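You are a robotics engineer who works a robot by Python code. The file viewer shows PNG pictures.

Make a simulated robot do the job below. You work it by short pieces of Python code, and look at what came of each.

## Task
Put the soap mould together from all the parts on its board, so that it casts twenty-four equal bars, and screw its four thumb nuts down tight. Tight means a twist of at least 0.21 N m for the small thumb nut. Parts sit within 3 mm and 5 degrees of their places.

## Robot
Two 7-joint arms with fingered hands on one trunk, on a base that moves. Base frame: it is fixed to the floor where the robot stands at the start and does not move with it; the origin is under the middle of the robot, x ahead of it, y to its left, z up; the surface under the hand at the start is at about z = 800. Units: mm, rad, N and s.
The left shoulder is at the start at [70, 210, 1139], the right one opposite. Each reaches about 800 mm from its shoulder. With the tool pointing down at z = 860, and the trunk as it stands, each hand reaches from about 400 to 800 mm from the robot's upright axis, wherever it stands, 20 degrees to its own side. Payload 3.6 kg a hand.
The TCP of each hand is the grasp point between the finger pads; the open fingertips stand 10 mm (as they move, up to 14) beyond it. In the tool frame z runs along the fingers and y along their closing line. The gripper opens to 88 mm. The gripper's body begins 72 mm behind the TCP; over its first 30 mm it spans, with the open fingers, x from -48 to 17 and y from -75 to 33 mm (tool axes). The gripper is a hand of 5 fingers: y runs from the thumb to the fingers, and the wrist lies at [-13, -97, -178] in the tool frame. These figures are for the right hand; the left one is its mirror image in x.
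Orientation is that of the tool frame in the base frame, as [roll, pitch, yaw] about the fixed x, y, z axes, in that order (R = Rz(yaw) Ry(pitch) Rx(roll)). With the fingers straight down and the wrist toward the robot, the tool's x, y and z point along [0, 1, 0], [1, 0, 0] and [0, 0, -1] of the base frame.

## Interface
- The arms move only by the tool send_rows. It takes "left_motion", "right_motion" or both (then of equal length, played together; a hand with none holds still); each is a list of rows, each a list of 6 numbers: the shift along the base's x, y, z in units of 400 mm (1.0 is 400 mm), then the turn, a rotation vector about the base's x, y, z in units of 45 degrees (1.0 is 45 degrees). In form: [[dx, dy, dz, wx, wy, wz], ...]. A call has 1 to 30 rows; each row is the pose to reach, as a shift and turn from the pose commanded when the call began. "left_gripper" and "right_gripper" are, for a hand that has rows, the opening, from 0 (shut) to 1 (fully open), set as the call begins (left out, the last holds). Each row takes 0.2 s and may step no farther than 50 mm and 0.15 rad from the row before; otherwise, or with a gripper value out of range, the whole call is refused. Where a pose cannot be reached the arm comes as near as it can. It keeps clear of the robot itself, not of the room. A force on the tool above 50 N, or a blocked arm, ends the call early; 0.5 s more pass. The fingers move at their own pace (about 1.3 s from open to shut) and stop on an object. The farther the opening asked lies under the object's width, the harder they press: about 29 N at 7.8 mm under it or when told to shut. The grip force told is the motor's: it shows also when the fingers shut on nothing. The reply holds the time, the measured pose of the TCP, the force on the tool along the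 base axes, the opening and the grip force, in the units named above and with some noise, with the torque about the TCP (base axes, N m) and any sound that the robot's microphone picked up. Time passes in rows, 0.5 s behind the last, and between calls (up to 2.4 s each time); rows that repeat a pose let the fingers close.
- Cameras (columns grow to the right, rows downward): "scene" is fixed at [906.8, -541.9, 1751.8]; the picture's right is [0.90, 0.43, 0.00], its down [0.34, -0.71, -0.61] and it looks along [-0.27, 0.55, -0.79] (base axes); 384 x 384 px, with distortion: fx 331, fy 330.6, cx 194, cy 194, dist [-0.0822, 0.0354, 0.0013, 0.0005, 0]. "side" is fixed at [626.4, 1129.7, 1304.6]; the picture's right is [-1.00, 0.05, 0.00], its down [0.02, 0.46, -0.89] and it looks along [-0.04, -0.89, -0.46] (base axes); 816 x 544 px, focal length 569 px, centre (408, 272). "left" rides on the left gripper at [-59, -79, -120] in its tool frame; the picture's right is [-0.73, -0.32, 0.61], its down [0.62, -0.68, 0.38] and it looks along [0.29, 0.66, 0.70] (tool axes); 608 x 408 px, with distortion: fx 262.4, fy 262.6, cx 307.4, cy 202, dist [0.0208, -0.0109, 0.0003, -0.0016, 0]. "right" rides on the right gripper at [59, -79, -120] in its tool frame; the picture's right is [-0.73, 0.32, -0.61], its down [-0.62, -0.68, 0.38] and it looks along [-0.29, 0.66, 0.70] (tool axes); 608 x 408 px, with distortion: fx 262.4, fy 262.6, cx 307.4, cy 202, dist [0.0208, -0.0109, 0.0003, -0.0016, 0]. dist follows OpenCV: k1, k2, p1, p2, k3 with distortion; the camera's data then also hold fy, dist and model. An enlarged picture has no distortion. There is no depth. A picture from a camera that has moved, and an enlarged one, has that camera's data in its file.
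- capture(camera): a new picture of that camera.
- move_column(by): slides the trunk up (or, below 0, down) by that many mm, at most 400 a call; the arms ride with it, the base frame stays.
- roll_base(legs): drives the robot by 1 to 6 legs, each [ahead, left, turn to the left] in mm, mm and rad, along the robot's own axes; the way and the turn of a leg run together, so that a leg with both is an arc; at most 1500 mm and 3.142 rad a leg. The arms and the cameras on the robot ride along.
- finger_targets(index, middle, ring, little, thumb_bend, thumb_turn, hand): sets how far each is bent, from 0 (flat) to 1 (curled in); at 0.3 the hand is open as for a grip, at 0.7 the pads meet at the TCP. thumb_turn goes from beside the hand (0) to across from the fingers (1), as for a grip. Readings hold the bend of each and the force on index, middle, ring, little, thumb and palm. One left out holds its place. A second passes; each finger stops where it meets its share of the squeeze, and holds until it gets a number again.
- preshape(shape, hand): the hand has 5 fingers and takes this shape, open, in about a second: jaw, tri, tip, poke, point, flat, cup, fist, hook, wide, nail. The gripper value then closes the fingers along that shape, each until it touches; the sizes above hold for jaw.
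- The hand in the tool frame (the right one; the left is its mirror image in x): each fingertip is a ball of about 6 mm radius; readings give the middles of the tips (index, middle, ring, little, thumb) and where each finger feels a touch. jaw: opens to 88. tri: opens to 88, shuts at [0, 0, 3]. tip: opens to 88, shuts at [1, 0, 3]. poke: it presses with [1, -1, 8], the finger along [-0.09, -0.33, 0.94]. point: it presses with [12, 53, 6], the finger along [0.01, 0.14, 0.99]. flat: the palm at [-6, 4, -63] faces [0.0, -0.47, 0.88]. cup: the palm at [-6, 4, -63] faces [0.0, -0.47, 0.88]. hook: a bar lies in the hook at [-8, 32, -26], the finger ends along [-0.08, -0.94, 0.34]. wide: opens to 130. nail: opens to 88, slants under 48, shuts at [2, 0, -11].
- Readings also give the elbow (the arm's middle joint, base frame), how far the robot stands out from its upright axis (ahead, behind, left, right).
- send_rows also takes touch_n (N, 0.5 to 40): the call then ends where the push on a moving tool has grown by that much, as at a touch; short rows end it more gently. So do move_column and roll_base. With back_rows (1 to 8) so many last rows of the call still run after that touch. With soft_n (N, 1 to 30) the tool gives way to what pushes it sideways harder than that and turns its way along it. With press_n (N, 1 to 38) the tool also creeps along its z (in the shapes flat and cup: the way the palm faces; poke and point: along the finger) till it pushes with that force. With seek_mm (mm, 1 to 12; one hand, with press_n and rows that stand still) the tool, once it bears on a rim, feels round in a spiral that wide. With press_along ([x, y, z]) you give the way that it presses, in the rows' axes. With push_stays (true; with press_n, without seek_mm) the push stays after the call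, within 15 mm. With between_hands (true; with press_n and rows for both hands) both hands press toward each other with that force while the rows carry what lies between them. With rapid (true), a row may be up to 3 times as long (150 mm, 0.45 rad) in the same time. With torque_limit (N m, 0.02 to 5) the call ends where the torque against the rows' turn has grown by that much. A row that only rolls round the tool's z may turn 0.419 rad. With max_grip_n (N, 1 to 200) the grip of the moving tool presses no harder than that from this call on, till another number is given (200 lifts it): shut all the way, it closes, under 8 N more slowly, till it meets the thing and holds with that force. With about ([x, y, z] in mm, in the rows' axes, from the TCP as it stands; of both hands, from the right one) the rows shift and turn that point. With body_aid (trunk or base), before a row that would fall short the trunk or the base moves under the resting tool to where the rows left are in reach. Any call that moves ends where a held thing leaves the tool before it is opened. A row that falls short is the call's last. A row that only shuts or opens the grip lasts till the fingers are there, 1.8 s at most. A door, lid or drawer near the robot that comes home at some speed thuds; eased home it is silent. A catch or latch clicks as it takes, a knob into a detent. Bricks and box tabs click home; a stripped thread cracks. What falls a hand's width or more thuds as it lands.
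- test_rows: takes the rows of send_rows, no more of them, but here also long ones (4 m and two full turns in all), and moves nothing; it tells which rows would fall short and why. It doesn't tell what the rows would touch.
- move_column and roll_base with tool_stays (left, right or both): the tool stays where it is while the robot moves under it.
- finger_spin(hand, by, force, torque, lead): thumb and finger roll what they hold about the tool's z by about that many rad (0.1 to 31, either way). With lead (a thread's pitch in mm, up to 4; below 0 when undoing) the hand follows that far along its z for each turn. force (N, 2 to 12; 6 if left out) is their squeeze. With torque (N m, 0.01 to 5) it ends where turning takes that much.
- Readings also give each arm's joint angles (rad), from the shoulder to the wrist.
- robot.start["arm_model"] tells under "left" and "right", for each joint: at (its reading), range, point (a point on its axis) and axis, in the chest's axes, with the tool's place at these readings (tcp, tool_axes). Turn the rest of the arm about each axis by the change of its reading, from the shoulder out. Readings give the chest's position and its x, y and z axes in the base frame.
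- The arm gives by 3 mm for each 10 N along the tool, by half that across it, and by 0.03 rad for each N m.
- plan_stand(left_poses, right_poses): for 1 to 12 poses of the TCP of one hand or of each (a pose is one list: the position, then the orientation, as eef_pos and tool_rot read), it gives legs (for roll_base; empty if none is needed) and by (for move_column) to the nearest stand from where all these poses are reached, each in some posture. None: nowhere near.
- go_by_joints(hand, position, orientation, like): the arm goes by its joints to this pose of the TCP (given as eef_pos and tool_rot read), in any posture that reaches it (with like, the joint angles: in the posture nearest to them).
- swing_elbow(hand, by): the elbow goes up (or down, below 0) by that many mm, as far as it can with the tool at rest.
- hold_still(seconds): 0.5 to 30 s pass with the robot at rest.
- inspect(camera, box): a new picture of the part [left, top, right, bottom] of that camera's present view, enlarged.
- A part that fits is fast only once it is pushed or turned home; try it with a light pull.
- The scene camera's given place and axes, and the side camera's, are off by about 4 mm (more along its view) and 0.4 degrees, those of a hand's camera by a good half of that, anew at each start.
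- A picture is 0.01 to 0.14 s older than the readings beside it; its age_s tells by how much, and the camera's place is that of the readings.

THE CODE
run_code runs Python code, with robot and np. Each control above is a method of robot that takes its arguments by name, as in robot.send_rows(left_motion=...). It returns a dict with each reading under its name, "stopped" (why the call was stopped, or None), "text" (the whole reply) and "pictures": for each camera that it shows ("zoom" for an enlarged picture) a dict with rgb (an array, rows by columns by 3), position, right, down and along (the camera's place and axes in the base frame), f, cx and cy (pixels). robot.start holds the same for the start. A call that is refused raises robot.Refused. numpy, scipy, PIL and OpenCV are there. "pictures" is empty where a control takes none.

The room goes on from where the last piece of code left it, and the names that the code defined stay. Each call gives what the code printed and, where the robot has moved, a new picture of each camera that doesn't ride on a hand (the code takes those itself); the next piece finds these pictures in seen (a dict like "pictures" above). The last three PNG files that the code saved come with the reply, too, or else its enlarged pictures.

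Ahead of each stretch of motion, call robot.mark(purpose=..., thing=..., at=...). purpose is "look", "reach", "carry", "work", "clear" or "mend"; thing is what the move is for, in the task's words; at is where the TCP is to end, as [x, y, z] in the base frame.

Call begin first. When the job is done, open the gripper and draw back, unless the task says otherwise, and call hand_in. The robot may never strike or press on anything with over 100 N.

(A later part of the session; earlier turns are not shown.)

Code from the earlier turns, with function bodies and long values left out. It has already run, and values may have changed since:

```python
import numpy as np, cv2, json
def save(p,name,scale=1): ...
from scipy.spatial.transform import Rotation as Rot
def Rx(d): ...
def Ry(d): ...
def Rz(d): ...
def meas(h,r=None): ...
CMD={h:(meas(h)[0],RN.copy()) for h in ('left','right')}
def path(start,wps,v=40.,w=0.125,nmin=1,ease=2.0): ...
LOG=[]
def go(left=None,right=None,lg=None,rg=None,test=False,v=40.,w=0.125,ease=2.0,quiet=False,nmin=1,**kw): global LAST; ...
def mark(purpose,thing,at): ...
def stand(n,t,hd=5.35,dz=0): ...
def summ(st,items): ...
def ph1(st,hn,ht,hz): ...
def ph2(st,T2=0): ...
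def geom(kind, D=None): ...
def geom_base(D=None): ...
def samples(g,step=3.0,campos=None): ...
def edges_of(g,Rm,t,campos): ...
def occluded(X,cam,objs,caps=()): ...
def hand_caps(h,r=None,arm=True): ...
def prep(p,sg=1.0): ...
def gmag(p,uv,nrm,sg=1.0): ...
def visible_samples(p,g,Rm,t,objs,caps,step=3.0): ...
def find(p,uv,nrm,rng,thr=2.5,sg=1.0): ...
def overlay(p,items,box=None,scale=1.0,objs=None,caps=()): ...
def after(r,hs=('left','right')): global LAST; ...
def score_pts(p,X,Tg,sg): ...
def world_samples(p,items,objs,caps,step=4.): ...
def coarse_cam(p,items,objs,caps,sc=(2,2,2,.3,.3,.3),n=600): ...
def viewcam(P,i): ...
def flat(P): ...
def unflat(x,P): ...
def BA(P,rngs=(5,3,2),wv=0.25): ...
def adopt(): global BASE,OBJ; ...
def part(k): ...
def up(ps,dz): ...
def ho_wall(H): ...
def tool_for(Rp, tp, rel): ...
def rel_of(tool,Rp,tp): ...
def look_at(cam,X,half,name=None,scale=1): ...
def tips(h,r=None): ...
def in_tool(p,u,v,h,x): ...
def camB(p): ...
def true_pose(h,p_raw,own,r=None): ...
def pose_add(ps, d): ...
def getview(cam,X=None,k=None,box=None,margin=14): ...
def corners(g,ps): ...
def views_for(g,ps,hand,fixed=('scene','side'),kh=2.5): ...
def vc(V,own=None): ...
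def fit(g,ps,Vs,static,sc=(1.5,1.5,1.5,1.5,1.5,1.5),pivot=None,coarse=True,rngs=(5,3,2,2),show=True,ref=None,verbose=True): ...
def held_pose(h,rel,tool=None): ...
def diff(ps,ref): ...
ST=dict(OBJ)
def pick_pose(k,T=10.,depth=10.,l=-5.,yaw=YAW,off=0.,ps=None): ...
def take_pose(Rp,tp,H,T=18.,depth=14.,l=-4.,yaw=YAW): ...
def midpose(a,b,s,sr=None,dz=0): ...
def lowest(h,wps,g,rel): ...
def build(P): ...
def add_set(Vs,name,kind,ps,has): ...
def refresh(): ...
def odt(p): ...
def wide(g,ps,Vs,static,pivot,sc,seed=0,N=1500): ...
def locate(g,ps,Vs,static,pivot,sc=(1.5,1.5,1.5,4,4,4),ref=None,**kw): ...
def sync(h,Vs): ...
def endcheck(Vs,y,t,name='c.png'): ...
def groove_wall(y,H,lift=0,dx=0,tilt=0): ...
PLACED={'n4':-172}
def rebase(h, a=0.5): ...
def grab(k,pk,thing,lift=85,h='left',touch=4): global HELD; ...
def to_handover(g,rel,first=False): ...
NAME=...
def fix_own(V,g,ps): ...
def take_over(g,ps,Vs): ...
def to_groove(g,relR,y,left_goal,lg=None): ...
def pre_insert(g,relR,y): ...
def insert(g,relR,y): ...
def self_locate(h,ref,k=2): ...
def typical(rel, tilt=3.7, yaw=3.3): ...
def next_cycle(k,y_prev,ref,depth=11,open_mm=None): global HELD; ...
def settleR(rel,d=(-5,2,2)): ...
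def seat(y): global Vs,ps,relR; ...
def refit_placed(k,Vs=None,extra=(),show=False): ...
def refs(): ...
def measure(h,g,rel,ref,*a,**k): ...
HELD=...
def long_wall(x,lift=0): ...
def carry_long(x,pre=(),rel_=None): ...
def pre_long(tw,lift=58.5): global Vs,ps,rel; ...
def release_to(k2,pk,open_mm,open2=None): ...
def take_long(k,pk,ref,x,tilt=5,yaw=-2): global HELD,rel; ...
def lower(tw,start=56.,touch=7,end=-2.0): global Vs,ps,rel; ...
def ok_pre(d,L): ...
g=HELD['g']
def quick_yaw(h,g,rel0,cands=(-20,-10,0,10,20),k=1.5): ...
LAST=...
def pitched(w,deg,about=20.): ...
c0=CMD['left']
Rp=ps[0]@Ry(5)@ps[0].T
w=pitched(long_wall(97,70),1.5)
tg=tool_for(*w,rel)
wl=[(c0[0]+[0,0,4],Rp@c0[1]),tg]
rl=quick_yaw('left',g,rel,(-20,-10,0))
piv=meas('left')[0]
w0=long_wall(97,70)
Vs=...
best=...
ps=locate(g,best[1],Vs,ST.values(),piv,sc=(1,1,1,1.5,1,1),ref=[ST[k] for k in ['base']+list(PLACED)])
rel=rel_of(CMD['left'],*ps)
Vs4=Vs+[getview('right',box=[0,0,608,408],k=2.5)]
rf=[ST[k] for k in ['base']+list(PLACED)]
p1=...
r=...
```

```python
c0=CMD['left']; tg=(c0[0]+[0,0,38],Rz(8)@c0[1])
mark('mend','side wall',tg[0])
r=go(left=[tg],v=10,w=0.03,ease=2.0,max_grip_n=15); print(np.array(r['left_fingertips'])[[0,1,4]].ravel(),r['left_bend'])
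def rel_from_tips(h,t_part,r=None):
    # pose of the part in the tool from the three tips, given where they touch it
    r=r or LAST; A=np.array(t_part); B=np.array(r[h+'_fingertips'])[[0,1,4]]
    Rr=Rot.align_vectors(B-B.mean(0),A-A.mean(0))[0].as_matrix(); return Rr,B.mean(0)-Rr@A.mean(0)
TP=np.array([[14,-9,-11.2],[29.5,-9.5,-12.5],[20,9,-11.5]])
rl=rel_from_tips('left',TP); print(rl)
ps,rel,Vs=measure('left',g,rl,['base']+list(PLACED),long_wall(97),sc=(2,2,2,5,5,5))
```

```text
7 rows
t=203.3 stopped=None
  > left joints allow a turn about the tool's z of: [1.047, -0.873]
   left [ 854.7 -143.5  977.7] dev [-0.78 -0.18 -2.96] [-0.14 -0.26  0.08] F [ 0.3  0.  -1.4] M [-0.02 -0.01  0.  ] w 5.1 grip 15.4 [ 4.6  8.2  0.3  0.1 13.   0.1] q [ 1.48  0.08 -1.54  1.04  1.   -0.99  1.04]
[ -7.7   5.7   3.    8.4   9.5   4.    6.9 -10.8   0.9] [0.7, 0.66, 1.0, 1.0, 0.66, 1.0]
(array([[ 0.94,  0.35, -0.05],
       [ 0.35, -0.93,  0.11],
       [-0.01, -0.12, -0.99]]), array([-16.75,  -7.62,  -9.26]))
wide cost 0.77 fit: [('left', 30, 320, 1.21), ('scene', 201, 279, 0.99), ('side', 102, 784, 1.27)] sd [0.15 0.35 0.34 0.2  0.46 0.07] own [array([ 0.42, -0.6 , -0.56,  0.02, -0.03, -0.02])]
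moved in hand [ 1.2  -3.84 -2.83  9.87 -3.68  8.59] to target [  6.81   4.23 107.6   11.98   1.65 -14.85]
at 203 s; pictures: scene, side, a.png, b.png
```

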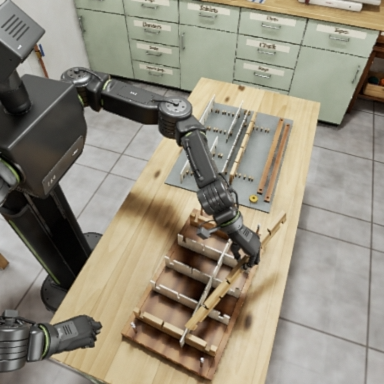

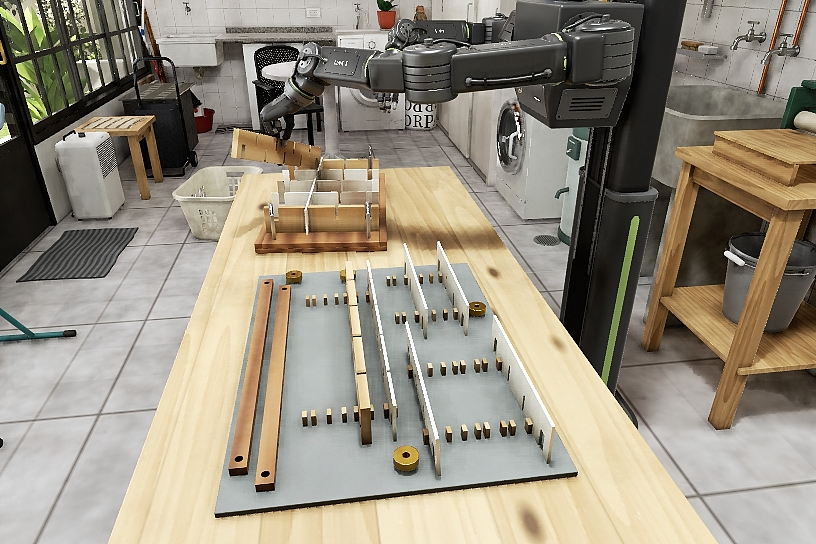

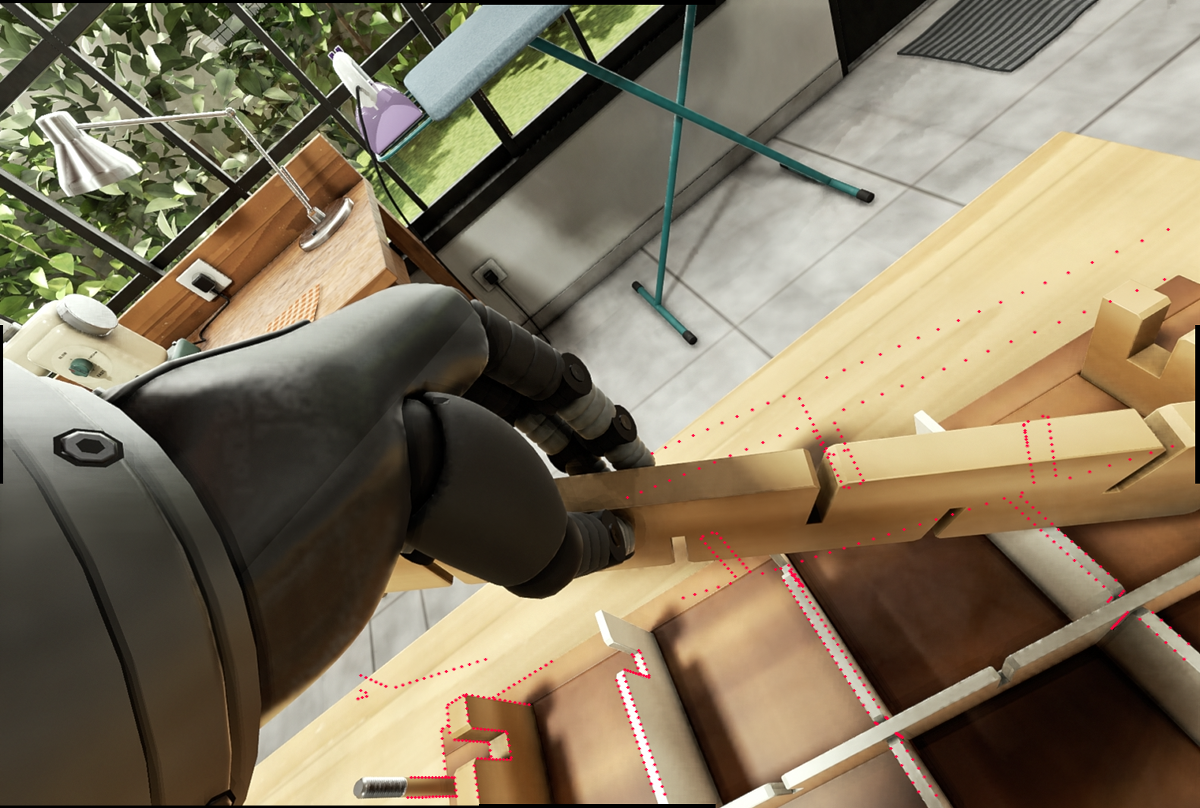

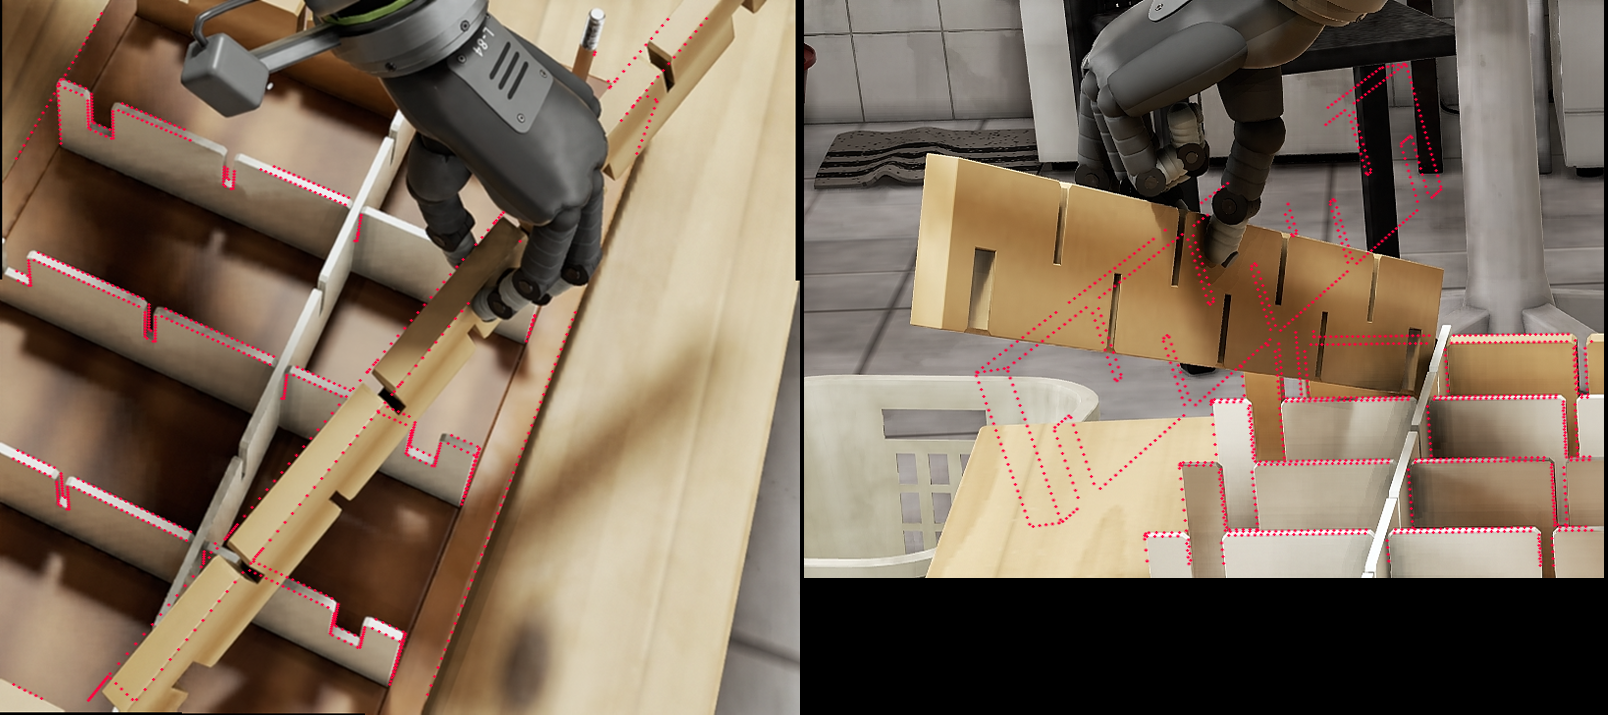

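```python
import inspect as _ins
pa=robot.capture(camera='scene')['pictures']['scene']; pb=robot.capture(camera='side')['pictures']['side']; pl=robot.capture(camera='left')['pictures']['left']
save(pa,'a.png',2); save(pb,'b.png',1); save(pl,'c.png',1.5)
```

```text
at 203 s; pictures: a.png, b.png, c.png
```

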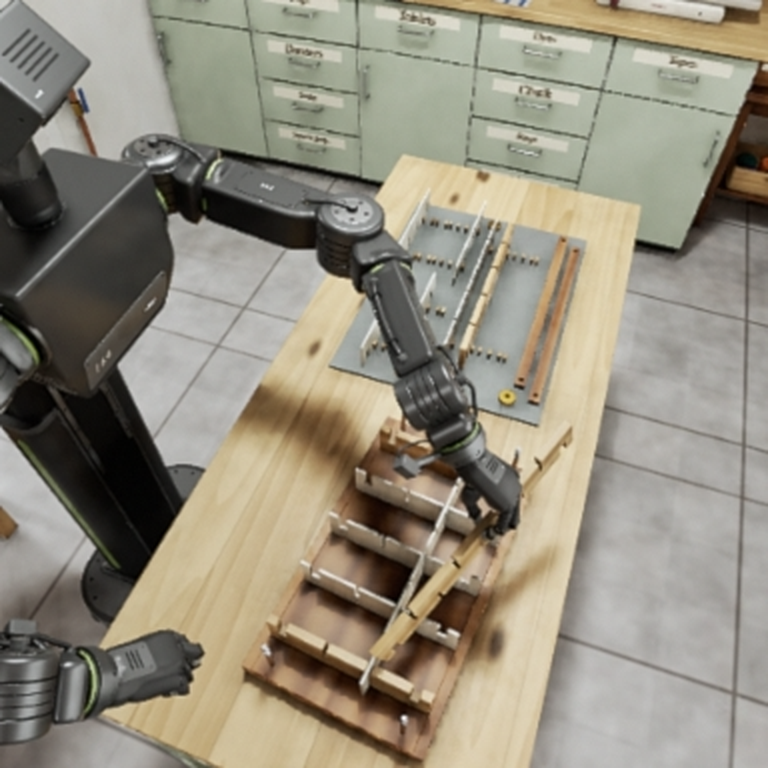

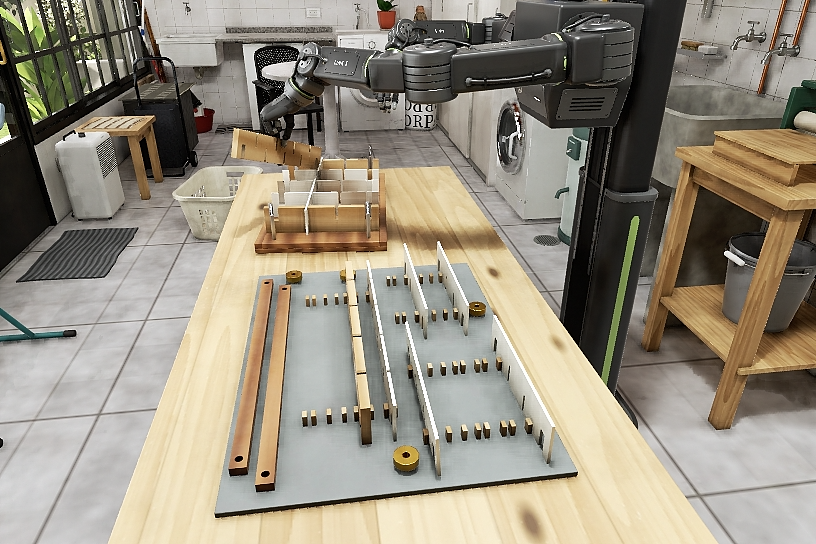

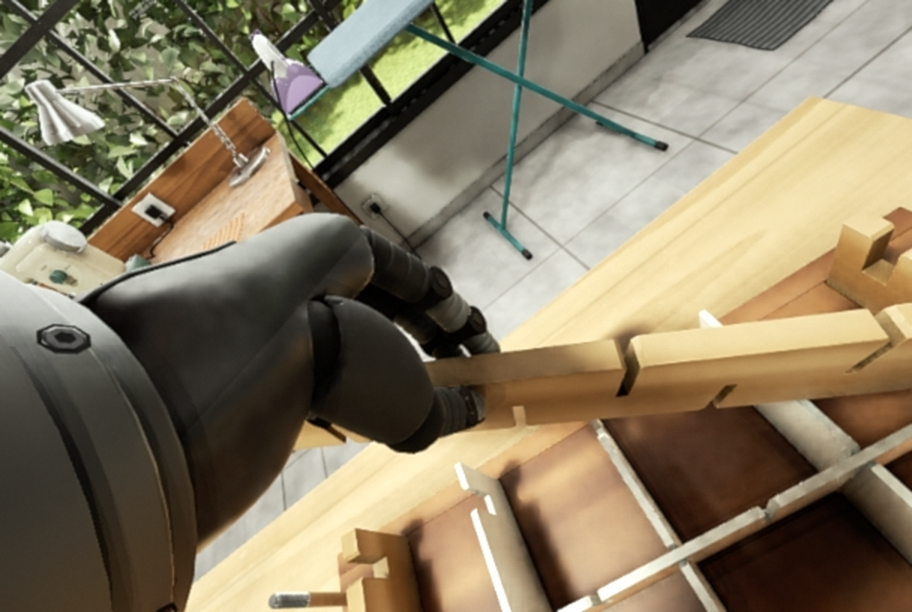

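```python
g=HELD['g']; tcp=meas('left')[0]
def guess(yaw,pitch,tilt,l=20,depth=10):
    Rp=Rz(90+yaw)@Ry(pitch)@Rx(tilt); return Rp,tcp-Rp@[l,0,-depth]
big=np.vstack([corners(g,guess(y,p,0)) for y in (-12,-28) for p in (-20,-5)])
Vs=[getview('left',box=[0,0,608,408],k=2.5),getview('scene',big,k=6),getview('side',big,k=6)]
static=[ST[k] for k in ST]
rf=[ST[k] for k in ['base']+list(PLACED)]
Vs[0]['own']=coarse_cam(vc(Vs[0],np.zeros(6)),rf,static+[(g,)+guess(-20,-13,5)],Vs[0]['caps'],sc=(.7,.7,.7,.12,.12,.12),n=400)
res=[]
for y in (-17,-23):
    for p in (-9,-15):
        for t in (-5,8):
            q,c=wide(g,guess(y,p,t),Vs,static,tcp,(3,3,3,4,4,4),N=900); res.append((c,q)); print(y,p,t,round(c,2),diff(q,long_wall(97)))
res.sort(key=lambda a:a[0]); ps=fit(g,res[0][1],Vs,static,pivot=tcp,coarse=False,ref=rf)
print(diff(ps,long_wall(97))); print(corners(g,ps))
```

```text
-17 -9 -5 0.32 [  7.88   5.31  99.68  -6.16 -19.   -19.42]
-17 -9 8 0.35 [  7.86   5.3   99.69  -6.15 -19.   -19.42]
-17 -15 -5 0.28 [  7.83   5.33  99.76  -6.19 -19.   -19.43]
-17 -15 8 0.3 [  7.92   5.23  99.58  -6.07 -19.01 -19.39]
-23 -9 -5 0.32 [  7.85   5.34  99.72  -6.21 -18.99 -19.44]
-23 -9 8 0.34 [  7.85   5.32  99.73  -6.16 -18.99 -19.42]
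-23 -15 -5 0.28 [  7.84   5.34  99.75  -6.19 -18.99 -19.43]
-23 -15 8 0.28 [  7.93   5.22  99.57  -6.06 -19.02 -19.39]
fit: [('left', 306, 308, 0.58), ('scene', 715, 727, 0.4), ('side', 702, 708, 0.31)] sd [0.07 0.1  0.08 0.05 0.11 0.05] own [array([ 0.67, -0.47, -0.51,  0.04, -0.08, -0.  ])]
[  7.93   5.29  99.5   -6.18 -19.01 -19.44]
[[ 795.13 -333.37  913.65]
 [ 803.88 -316.67  861.56]
 [ 783.86 -329.27  913.07]
 [ 792.62 -312.57  860.98]
 [ 913.86   12.13 1044.36]
 [ 922.61   28.82  992.26]
 [ 902.59   16.22 1043.78]
 [ 911.34   32.92  991.68]]
at 203 s; pictures: a.png, b.png
```

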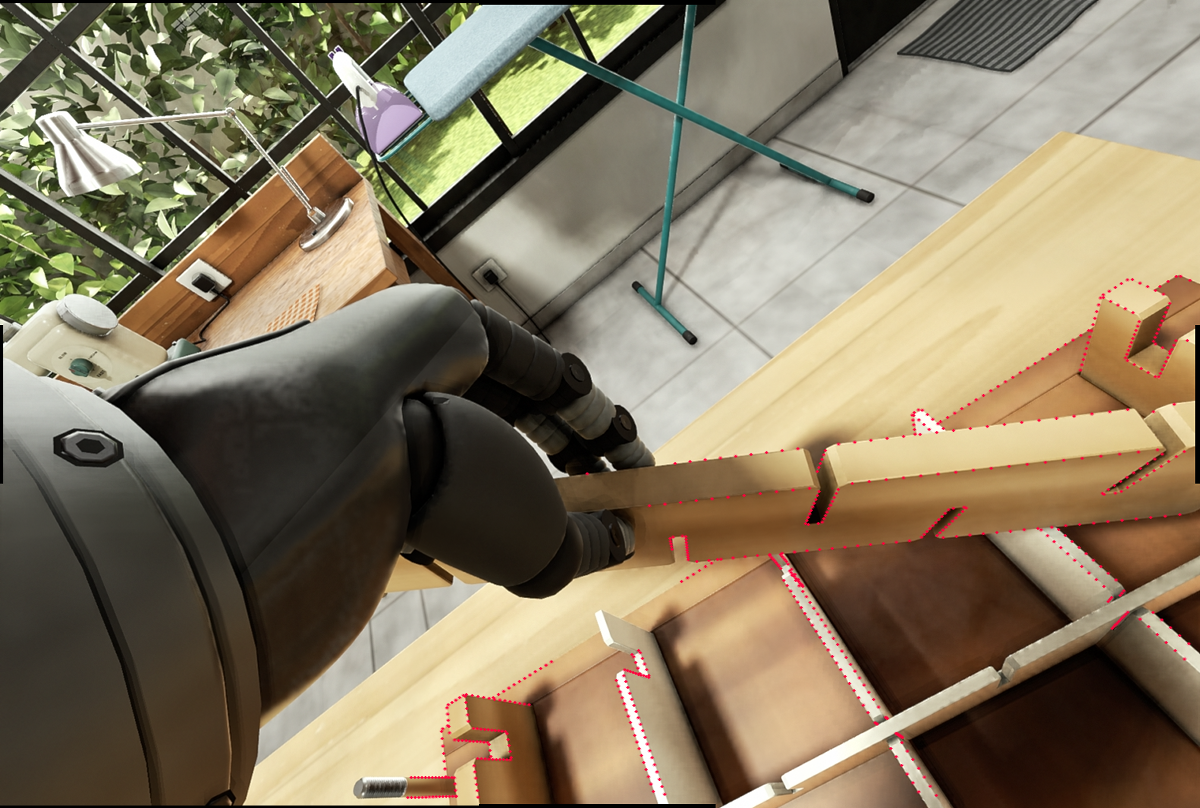

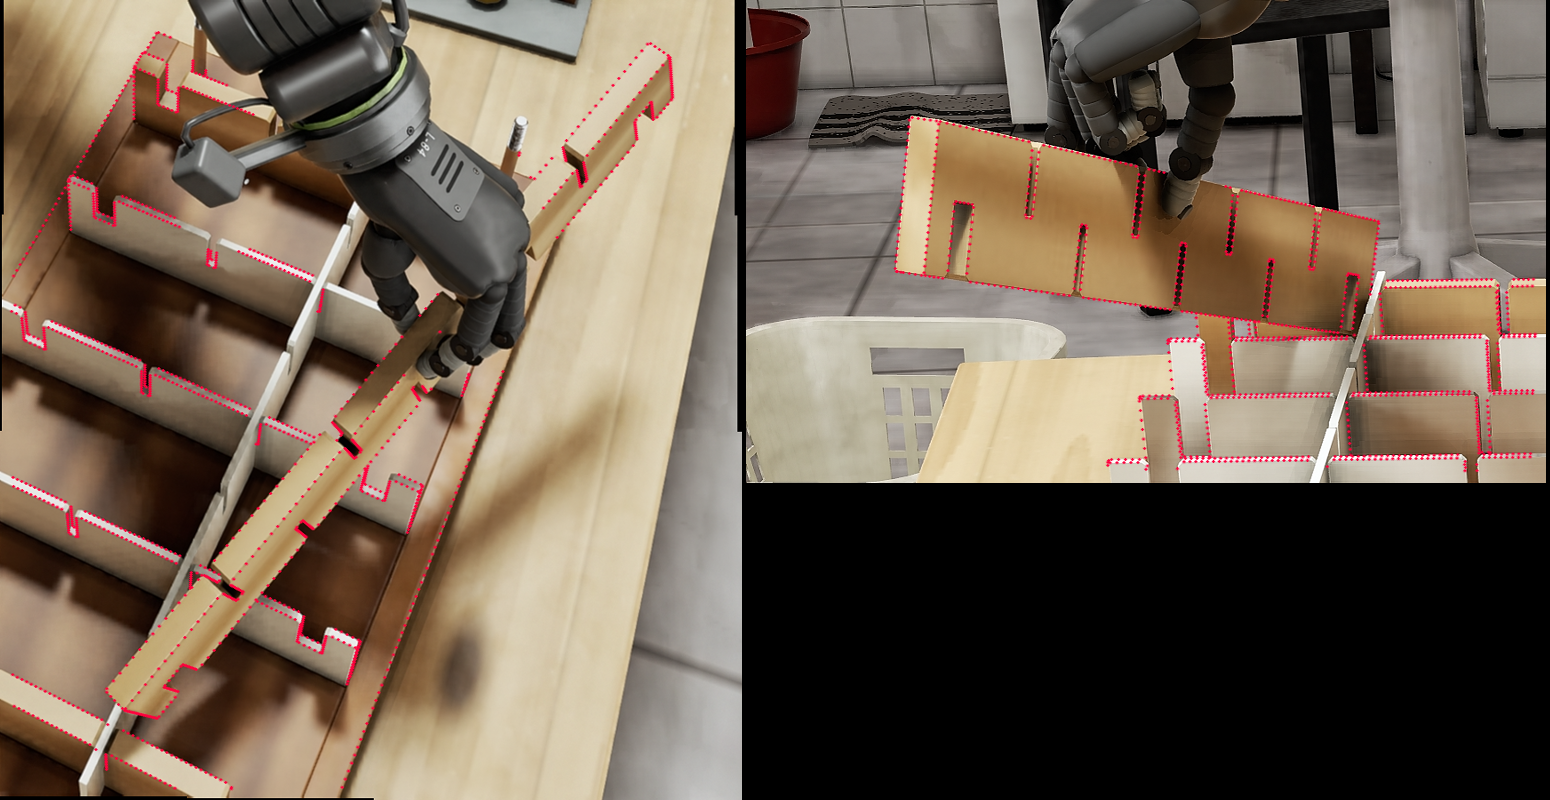

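```python
rel=rel_of(meas('left'),*ps)
for r in LOG[-22:]:
    t=np.array(r['left_fingertips'])[[0,1,4]]
    print(r['time_s'],r['left_eef_pos'],r['left_shape'],'w',r['left_width'],'F',r['left_finger_force'],'b',np.array(r['left_bend'])[[0,1,4,5]],'f',np.array(r['left_finger forces'])[[0,1,2,4]],t.tolist(),r['left_force'],r['left_wrist_torque'],r['stopped'])
Tl=meas('left'); print('tips in part',(tips('left')-ps[1])@ps[0])
print([ (V['cam'],V['p'].get('age_s')) for V in Vs])
```

```text
151.2 [735.3, 455.1, 887.6] tri w 14.8 F 0.0 b [0.63 0.63 0.63 1.  ] f [0.1 0.1 0.  0. ] [[-7.3, 13.8, 4.3], [6.6, 13.5, 2.8], [0.0, -14.6, 2.4]] [0.1, -0.7, -0.5] [-0.02, -0.01, 0.01] None
152.8 [735.6, 455.0, 887.3] tri w 14.8 F 0.1 b [0.63 0.63 0.63 1.  ] f [0.1 0.  0.1 0.1] [[-7.3, 13.8, 4.3], [6.6, 13.5, 2.8], [0.0, -14.6, 2.4]] [-0.3, -1.2, 0.0] [0.0, -0.04, 0.0] None
155.2 [735.0, 455.0, 887.7] tri w 14.8 F 0.1 b [0.63 0.63 0.63 1.  ] f [0.1 0.  0.  0.1] [[-7.3, 13.8, 4.3], [6.6, 13.5, 2.8], [0.0, -14.6, 2.4]] [-0.3, -0.5, -0.2] [0.0, -0.01, 0.03] None
157.1 [735.5, 455.0, 887.4] tri w 14.8 F 0.2 b [0.63 0.63 0.63 1.  ] f [0.1 0.  0.1 0.1] [[-7.3, 13.8, 4.3], [6.6, 13.5, 2.8], [0.0, -14.6, 2.4]] [0.0, -0.4, 0.0] [-0.02, 0.03, 0.0] None
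162.0 [738.9, 450.5, 853.6] tri w 14.8 F 0.2 b [0.63 0.63 0.63 1.  ] f [0. 0. 0. 0.] [[-7.3, 13.8, 4.3], [6.6, 13.5, 2.8], [0.0, -14.6, 2.4]] [0.8, 0.8, -0.8] [-0.01, -0.02, 0.01] None
163.7 [739.1, 450.4, 853.3] tri w 0.0 F 29.1 b [0.69 0.71 0.69 1.  ] f [15.1 13.6  0.1 27.6] [[-6.1, 5.2, 3.8], [7.2, 4.6, 1.5], [-0.4, -4.6, 1.4]] [0.8, -0.1, 0.6] [0.01, -0.04, -0.02] None
165.3 [737.2, 449.7, 947.8] tri w 0.0 F 29.1 b [0.69 0.71 0.7  1.  ] f [14.3 12.6  0.1 26.8] [[-7.0, 4.2, 3.9], [6.8, 5.0, 2.1], [0.0, -5.9, 2.1]] [-0.1, -0.4, -0.6] [0.0, 0.0, 0.0] None
170.6 [786.3, -149.6, 939.6] tri w 0.0 F 29.0 b [0.7  0.7  0.69 1.  ] f [13.9 13.7  0.  27.3] [[-7.3, 2.8, 3.3], [6.8, 5.0, 2.1], [0.9, -5.5, 2.4]] [0.0, 0.2, -1.0] [0.03, 0.01, -0.01] None
171.9 [787.2, -147.9, 927.1] tri w 0.0 F 28.6 b [0.7  0.7  0.69 1.  ] f [13.8 13.6  0.  27.5] [[-7.3, 2.8, 3.3], [6.8, 5.0, 2.1], [0.9, -5.5, 2.4]] [0.9, -0.6, 0.0] [0.0, 0.01, 0.03] None
175.2 [787.5, -149.8, 870.3] tri w 0.0 F 29.1 b [0.7  0.7  0.69 1.  ] f [14.1 14.3  0.  27.7] [[-7.3, 2.8, 3.3], [6.8, 5.0, 2.1], [0.9, -5.5, 2.4]] [0.3, 0.6, 3.7] [0.01, -0.02, 0.0] None
177.7 [788.7, -149.3, 870.1] tri w 21.8 F 0.1 b [0.61 0.61 0.59 1.  ] f [0. 0. 0. 0.] [[-7.4, 16.1, 3.3], [6.6, 15.7, 3.2], [0.0, -17.8, 1.9]] [0.0, 1.0, 0.2] [0.01, -0.01, -0.03] None
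183.3 [706.4, 451.7, 880.4] tri w 21.8 F 0.1 b [0.61 0.61 0.59 1.  ] f [0. 0. 0. 0.] [[-7.4, 16.1, 3.3], [6.6, 15.7, 3.2], [0.0, -17.8, 1.9]] [-0.4, -0.1, -0.1] [-0.03, -0.01, -0.01] None
184.9 [702.6, 450.9, 854.1] tri w 21.6 F 0.0 b [0.61 0.61 0.59 1.  ] f [0.1 0.  0.1 0.4] [[-7.4, 16.1, 3.3], [6.6, 15.7, 3.2], [0.0, -17.8, 1.9]] [0.4, 0.6, -0.4] [0.02, 0.02, 0.0] None
186.4 [702.7, 450.9, 854.2] tri w 4.6 F 29.3 b [0.68 0.68 0.67 1.  ] f [14.3 14.3  0.  28.6] [[-6.8, 9.6, 3.3], [6.7, 9.2, 3.1], [0.0, -8.4, 2.2]] [0.4, 0.3, 0.6] [-0.03, -0.02, -0.05] None
192.2 [853.6, -145.8, 940.3] tri w 3.8 F 28.6 b [0.68 0.68 0.67 1.  ] f [13.5 14.2  0.  27.6] [[-6.8, 9.6, 3.3], [6.7, 8.1, 2.7], [0.0, -8.4, 2.2]] [-0.2, 0.6, -1.9] [0.05, 0.0, 0.02] None
193.6 [852.7, -143.7, 930.6] tri w 3.8 F 28.5 b [0.68 0.68 0.67 1.  ] f [13.6 14.2  0.  27.7] [[-6.8, 9.6, 3.3], [6.7, 8.1, 2.7], [0.0, -8.4, 2.2]] [-0.9, -0.1, -1.6] [0.08, 0.02, 0.01] None
195.1 [855.0, -142.0, 925.2] tri w 3.8 F 29.1 b [0.69 0.67 0.66 1.  ] f [13.  16.3  0.1 29.3] [[-5.8, 6.6, 2.6], [8.4, 8.5, 2.5], [3.9, -9.5, 2.2]] [0.1, -1.4, -0.1] [-0.01, 0.02, -0.06] stopped in row 5 (left hand): the force on the tool changed by as much as was asked; the commanded pose now lies on the row's line, as far along as the tool got
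197.1 [853.4, -147.6, 935.5] tri w 2.7 F 29.1 b [0.67 0.7  0.66 0.99] f [15.7 12.3  0.  28. ] [[-8.5, 8.8, 4.8], [7.8, 6.1, 1.9], [-3.2, -11.1, 2.4]] [0.4, -0.9, -1.6] [0.04, -0.02, 0.03] None
197.6 [853.4, -147.6, 935.5] tri w 2.6 F 29.1 b [0.67 0.7  0.66 0.99] f [14.4 13.1  0.1 27.8] [[-8.6, 9.5, 3.2], [7.8, 6.1, 1.9], [-3.2, -11.1, 2.4]] [-0.2, -0.5, -1.8] [0.05, 0.02, 0.04] None
198.1 [853.4, -147.6, 935.5] tri w 3.1 F 28.8 b [0.66 0.7  0.66 1.  ] f [15.4 13.   0.  28.5] [[-8.6, 9.5, 3.2], [8.2, 5.5, 2.3], [-2.0, -10.7, 2.0]] [-1.1, 0.2, -2.2] [0.05, -0.01, -0.01] None
201.2 [855.7, -143.0, 941.9] tri w 3.1 F 28.9 b [0.65 0.73 0.68 0.93] f [23.1  5.9  0.1 28.6] [[-6.8, 9.6, 4.2], [7.3, -1.2, -1.2], [-14.6, -6.0, 0.9]] [-0.1, -0.1, -1.6] [0.01, 0.0, 0.0] None
203.3 [854.7, -143.5, 977.7] tri w 5.1 F 15.4 b [0.7  0.66 0.66 1.  ] f [ 4.6  8.2  0.3 13. ] [[-7.7, 5.7, 3.0], [8.4, 9.5, 4.0], [6.9, -10.8, 0.9]] [0.3, 0.0, -1.4] [-0.02, -0.01, 0.0] None
tips in part [[  8.76  -8.26  -6.14]
 [ 22.8   -6.86 -14.84]
 [ 56.95  12.51  32.61]
 [ 67.64  17.05  31.54]
 [ 16.95  12.07  -9.22]]
[('left', None), ('scene', None), ('side', None)]
at 203 s; pictures: none, as the robot has not moved
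```

```python
a=look_at('side',[862,-120,985],70); b=look_at('scene',[862,-120,985],70); c=look_at('scene',[795,-310,880],60)
from PIL import Image
def big(p,s): return np.array(Image.fromarray(p['rgb']).resize((int(p['rgb'].shape[1]*s),int(p['rgb'].shape[0]*s)),Image.LANCZOS))
save(a,'a.png',1.5); save(b,'b.png',2.2); save(c,'c.png',2.2)
```

```text
at 203 s; pictures: a.png, b.png, c.png
```

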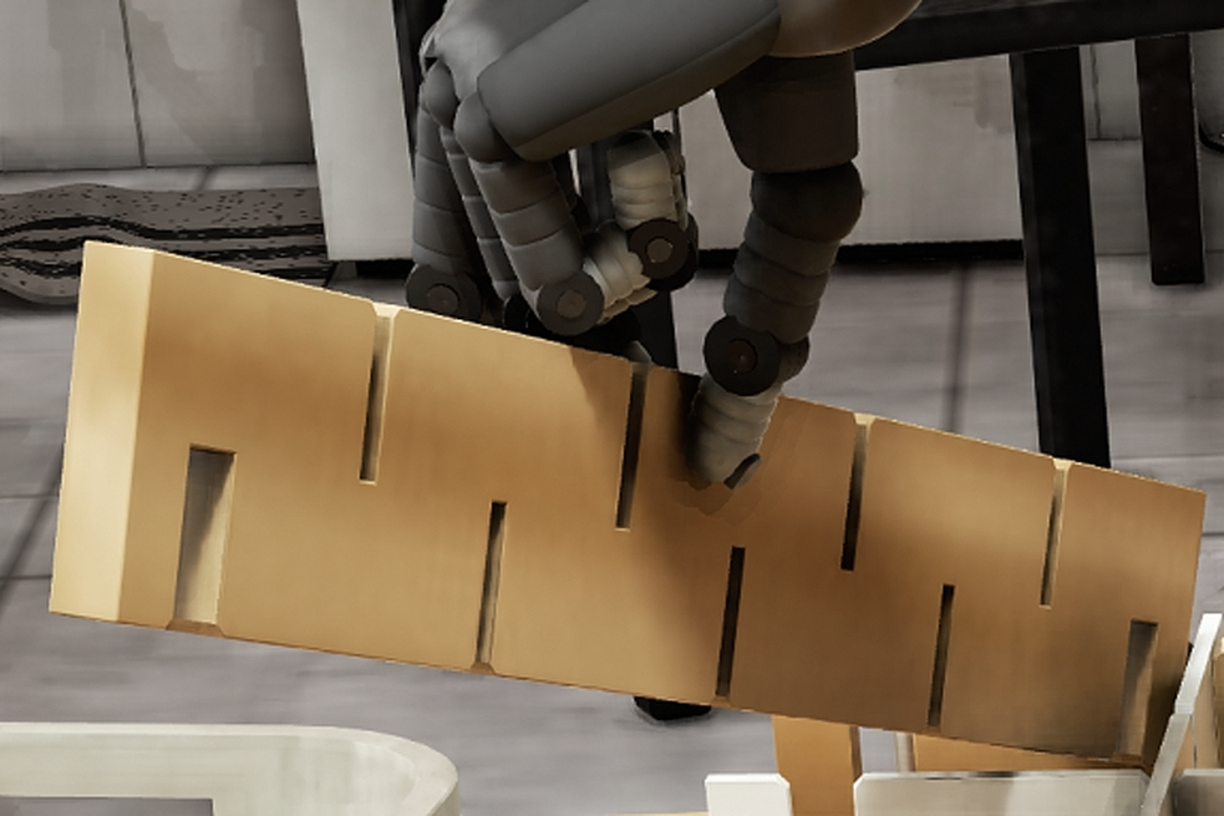

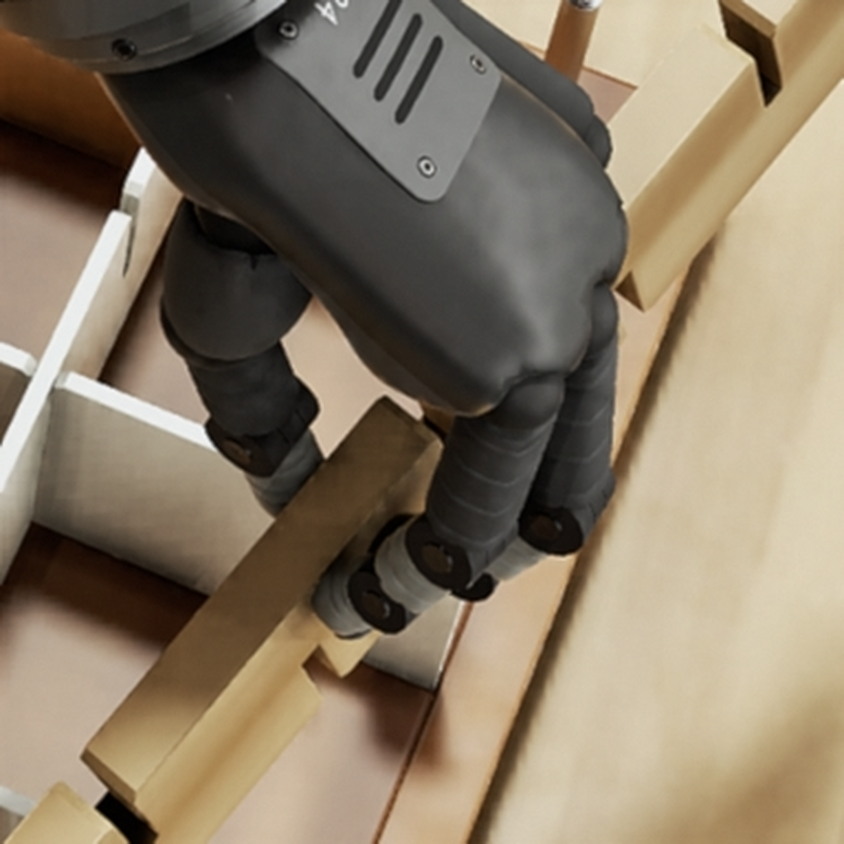

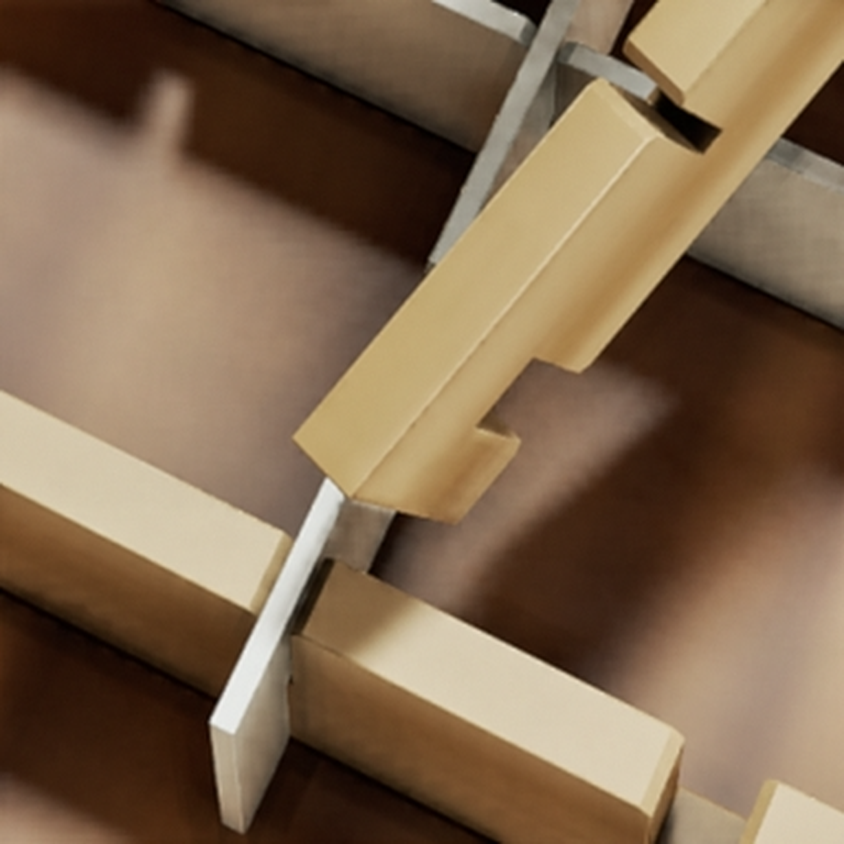

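```python
HELD['rel']=rel
CMD['left']=sync('left',Vs); rel=rel_of(CMD['left'],*ps)
w1=pitched(long_wall(97,55.4+14+11),-3)
tg=tool_for(*w1,rel); c0=CMD['left']
# first pitch up and lift a little, then finish the yaw
mid=tool_for(Rz(90.16-11)@Ry(-9)@Rx(0),np.array([0,0,0.]),rel); mid=(0.5*(c0[0]+tg[0])+[0,0,9],mid[1])
wl=[mid,tg]; print(c0[0],mid[0],tg[0],np.degrees(Rot.from_matrix(tg[1]@c0[1].T).as_rotvec()))
for p_,R_ in path(c0,wl,v=10,w=0.075,ease=2.0):
    C=corners(g,held_pose('left',rel,(p_,R_))); print(p_,C[1],C[3])
r=go(left=wl,v=10,w=0.075,ease=2.0,test=True)
```

```text
[ 854.59 -144.28  978.11] [ 854.6  -148.09  974.83] [ 854.6  -151.9   953.55] [-16.06   5.62  19.57]
[ 854.59 -144.53  977.89] [ 804.92 -318.72  863.59] [ 793.61 -314.75  863.03]
[ 854.59 -145.27  977.26] [ 808.1  -324.45  869.54] [ 796.67 -320.83  869.07]
[ 854.59 -146.31  976.36] [ 813.1  -332.08  878.19] [ 801.51 -328.97  877.87]
[ 854.59 -147.37  975.24] [ 818.85 -339.08  886.7 ] [ 807.14 -336.48  886.55]
[ 854.6  -148.47  972.  ] [ 827.03 -345.18  891.89] [ 815.2  -343.17  891.85]
[ 854.6  -149.63  966.23] [ 837.85 -350.23  893.09] [ 825.92 -348.9   893.06]
[ 854.6 -150.8  959.7] [ 849.54 -354.28  893.07] [ 837.55 -353.65  893.05]
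[ 854.6  -151.62  955.13] [ 857.82 -356.59  893.08] [ 845.82 -356.45  893.08]
[ 854.6  -151.9   953.55] [ 860.7  -357.28  893.09] [ 848.7  -357.31  893.09]
9 rows; every row is in reach
left fingertips at the last pose, as now bent (base frame): [[863.0, -158.0, 954.0], [862.0, -143.0, 946.0], [842.0, -111.0, 996.0], [837.0, -101.0, 995.0], [843.0, -149.0, 951.0]]
at 203 s; pictures: scene, side
```

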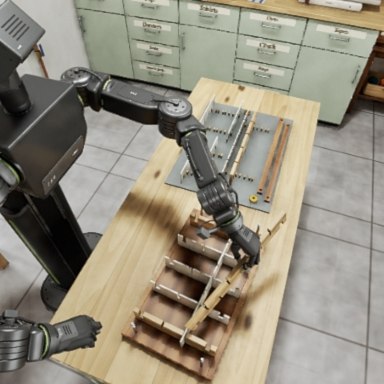

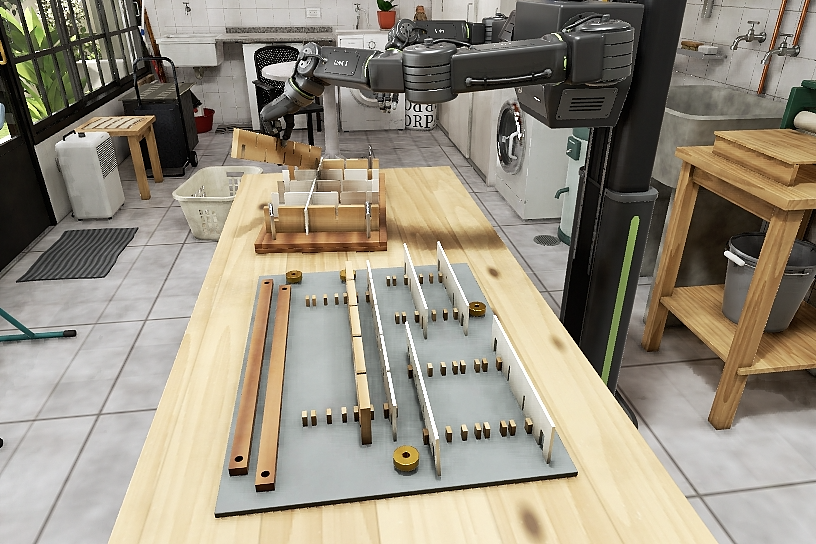

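```python
mid=(mid[0]+[0,5,16],mid[1]); tg=tool_for(*pitched(long_wall(97,55.4+16+11),-3),rel); wl=[mid,tg]
for p_,R_ in path(c0,wl,v=12,w=0.075,ease=2.0):
    C=corners(g,held_pose('left',rel,(p_,R_))); print(p_,C[1])
mark('mend',NAME['L3'],tg[0]); r=go(left=wl,v=12,w=0.075,ease=2.0); print(np.array(r['left_fingertips'])[[0,1,4]],r['left_finger forces'])
ps,rel2,Vs=measure('left',g,rel,['base']+list(PLACED),long_wall(97),sc=(2,2,2,4,5,6))
print('in-hand change',diff(rel2,rel)); rel=rel2; print(corners(g,ps)[[1,5]])
```

```text
[ 854.59 -144.2   978.98] [ 804.94 -318.43  864.73]
[ 854.59 -143.97  981.48] [ 808.21 -323.3   873.97]
[ 854.59 -143.64  985.02] [ 813.29 -329.64  887.19]
[ 854.59 -143.44  987.91] [ 819.17 -335.42  899.8 ]
[ 854.6  -144.42  985.24] [ 827.44 -341.33  905.5 ]
[ 854.6  -146.73  976.27] [ 838.17 -347.42  903.32]
[ 854.6  -149.38  965.65] [ 849.64 -352.88  899.08]
[ 854.6  -151.25  958.14] [ 857.85 -356.23  896.11]
[ 854.6  -151.9   955.55] [ 860.7  -357.28  895.09]
9 rows
t=205.7 stopped=None
  > left joints allow a turn about the tool's z of: [0.698, -0.698]
   left [ 855.7 -152.8  954.7] dev [ 1.1  -0.9  -0.85] [-0.05  0.06 -0.2 ] F [ 0.  -0.1 -2.3] M [ 0.02  0.   -0.01] w 4.7 grip 15.1 [ 8.9  6.2  0.   0.  14.7  0. ] q [ 1.42  0.09 -1.51  1.03  0.98 -0.99  1.47]
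[[ -7.9   7.7   4.1]
 [  7.2   7.9   2.6]
 [ -0.3 -11.5   2.8]] [8.9, 6.2, 0.0, 0.0, 14.7, 0.0]
wide cost 0.80 fit: [('left', 93, 369, 1.02), ('scene', 253, 675, 0.8), ('side', 217, 537, 0.84)] sd [0.13 0.33 0.59 0.21 0.25 0.04] own [array([-0.11, -0.66,  0.76,  0.06, -0.07,  0.02])]
moved in hand [ 1.3  -3.62 -2.9  -0.2   0.99 11.98] to target [ 0.84 -5.81 77.54 -0.53 -2.01 11.78]
in-hand change [ 1.3  -3.62 -2.9  -0.2   0.99 11.98]
[[ 906.32 -352.09  894.9 ]
 [ 825.97   27.27  908.04]]
at 206 s; pictures: scene, side, a.png, b.png
```

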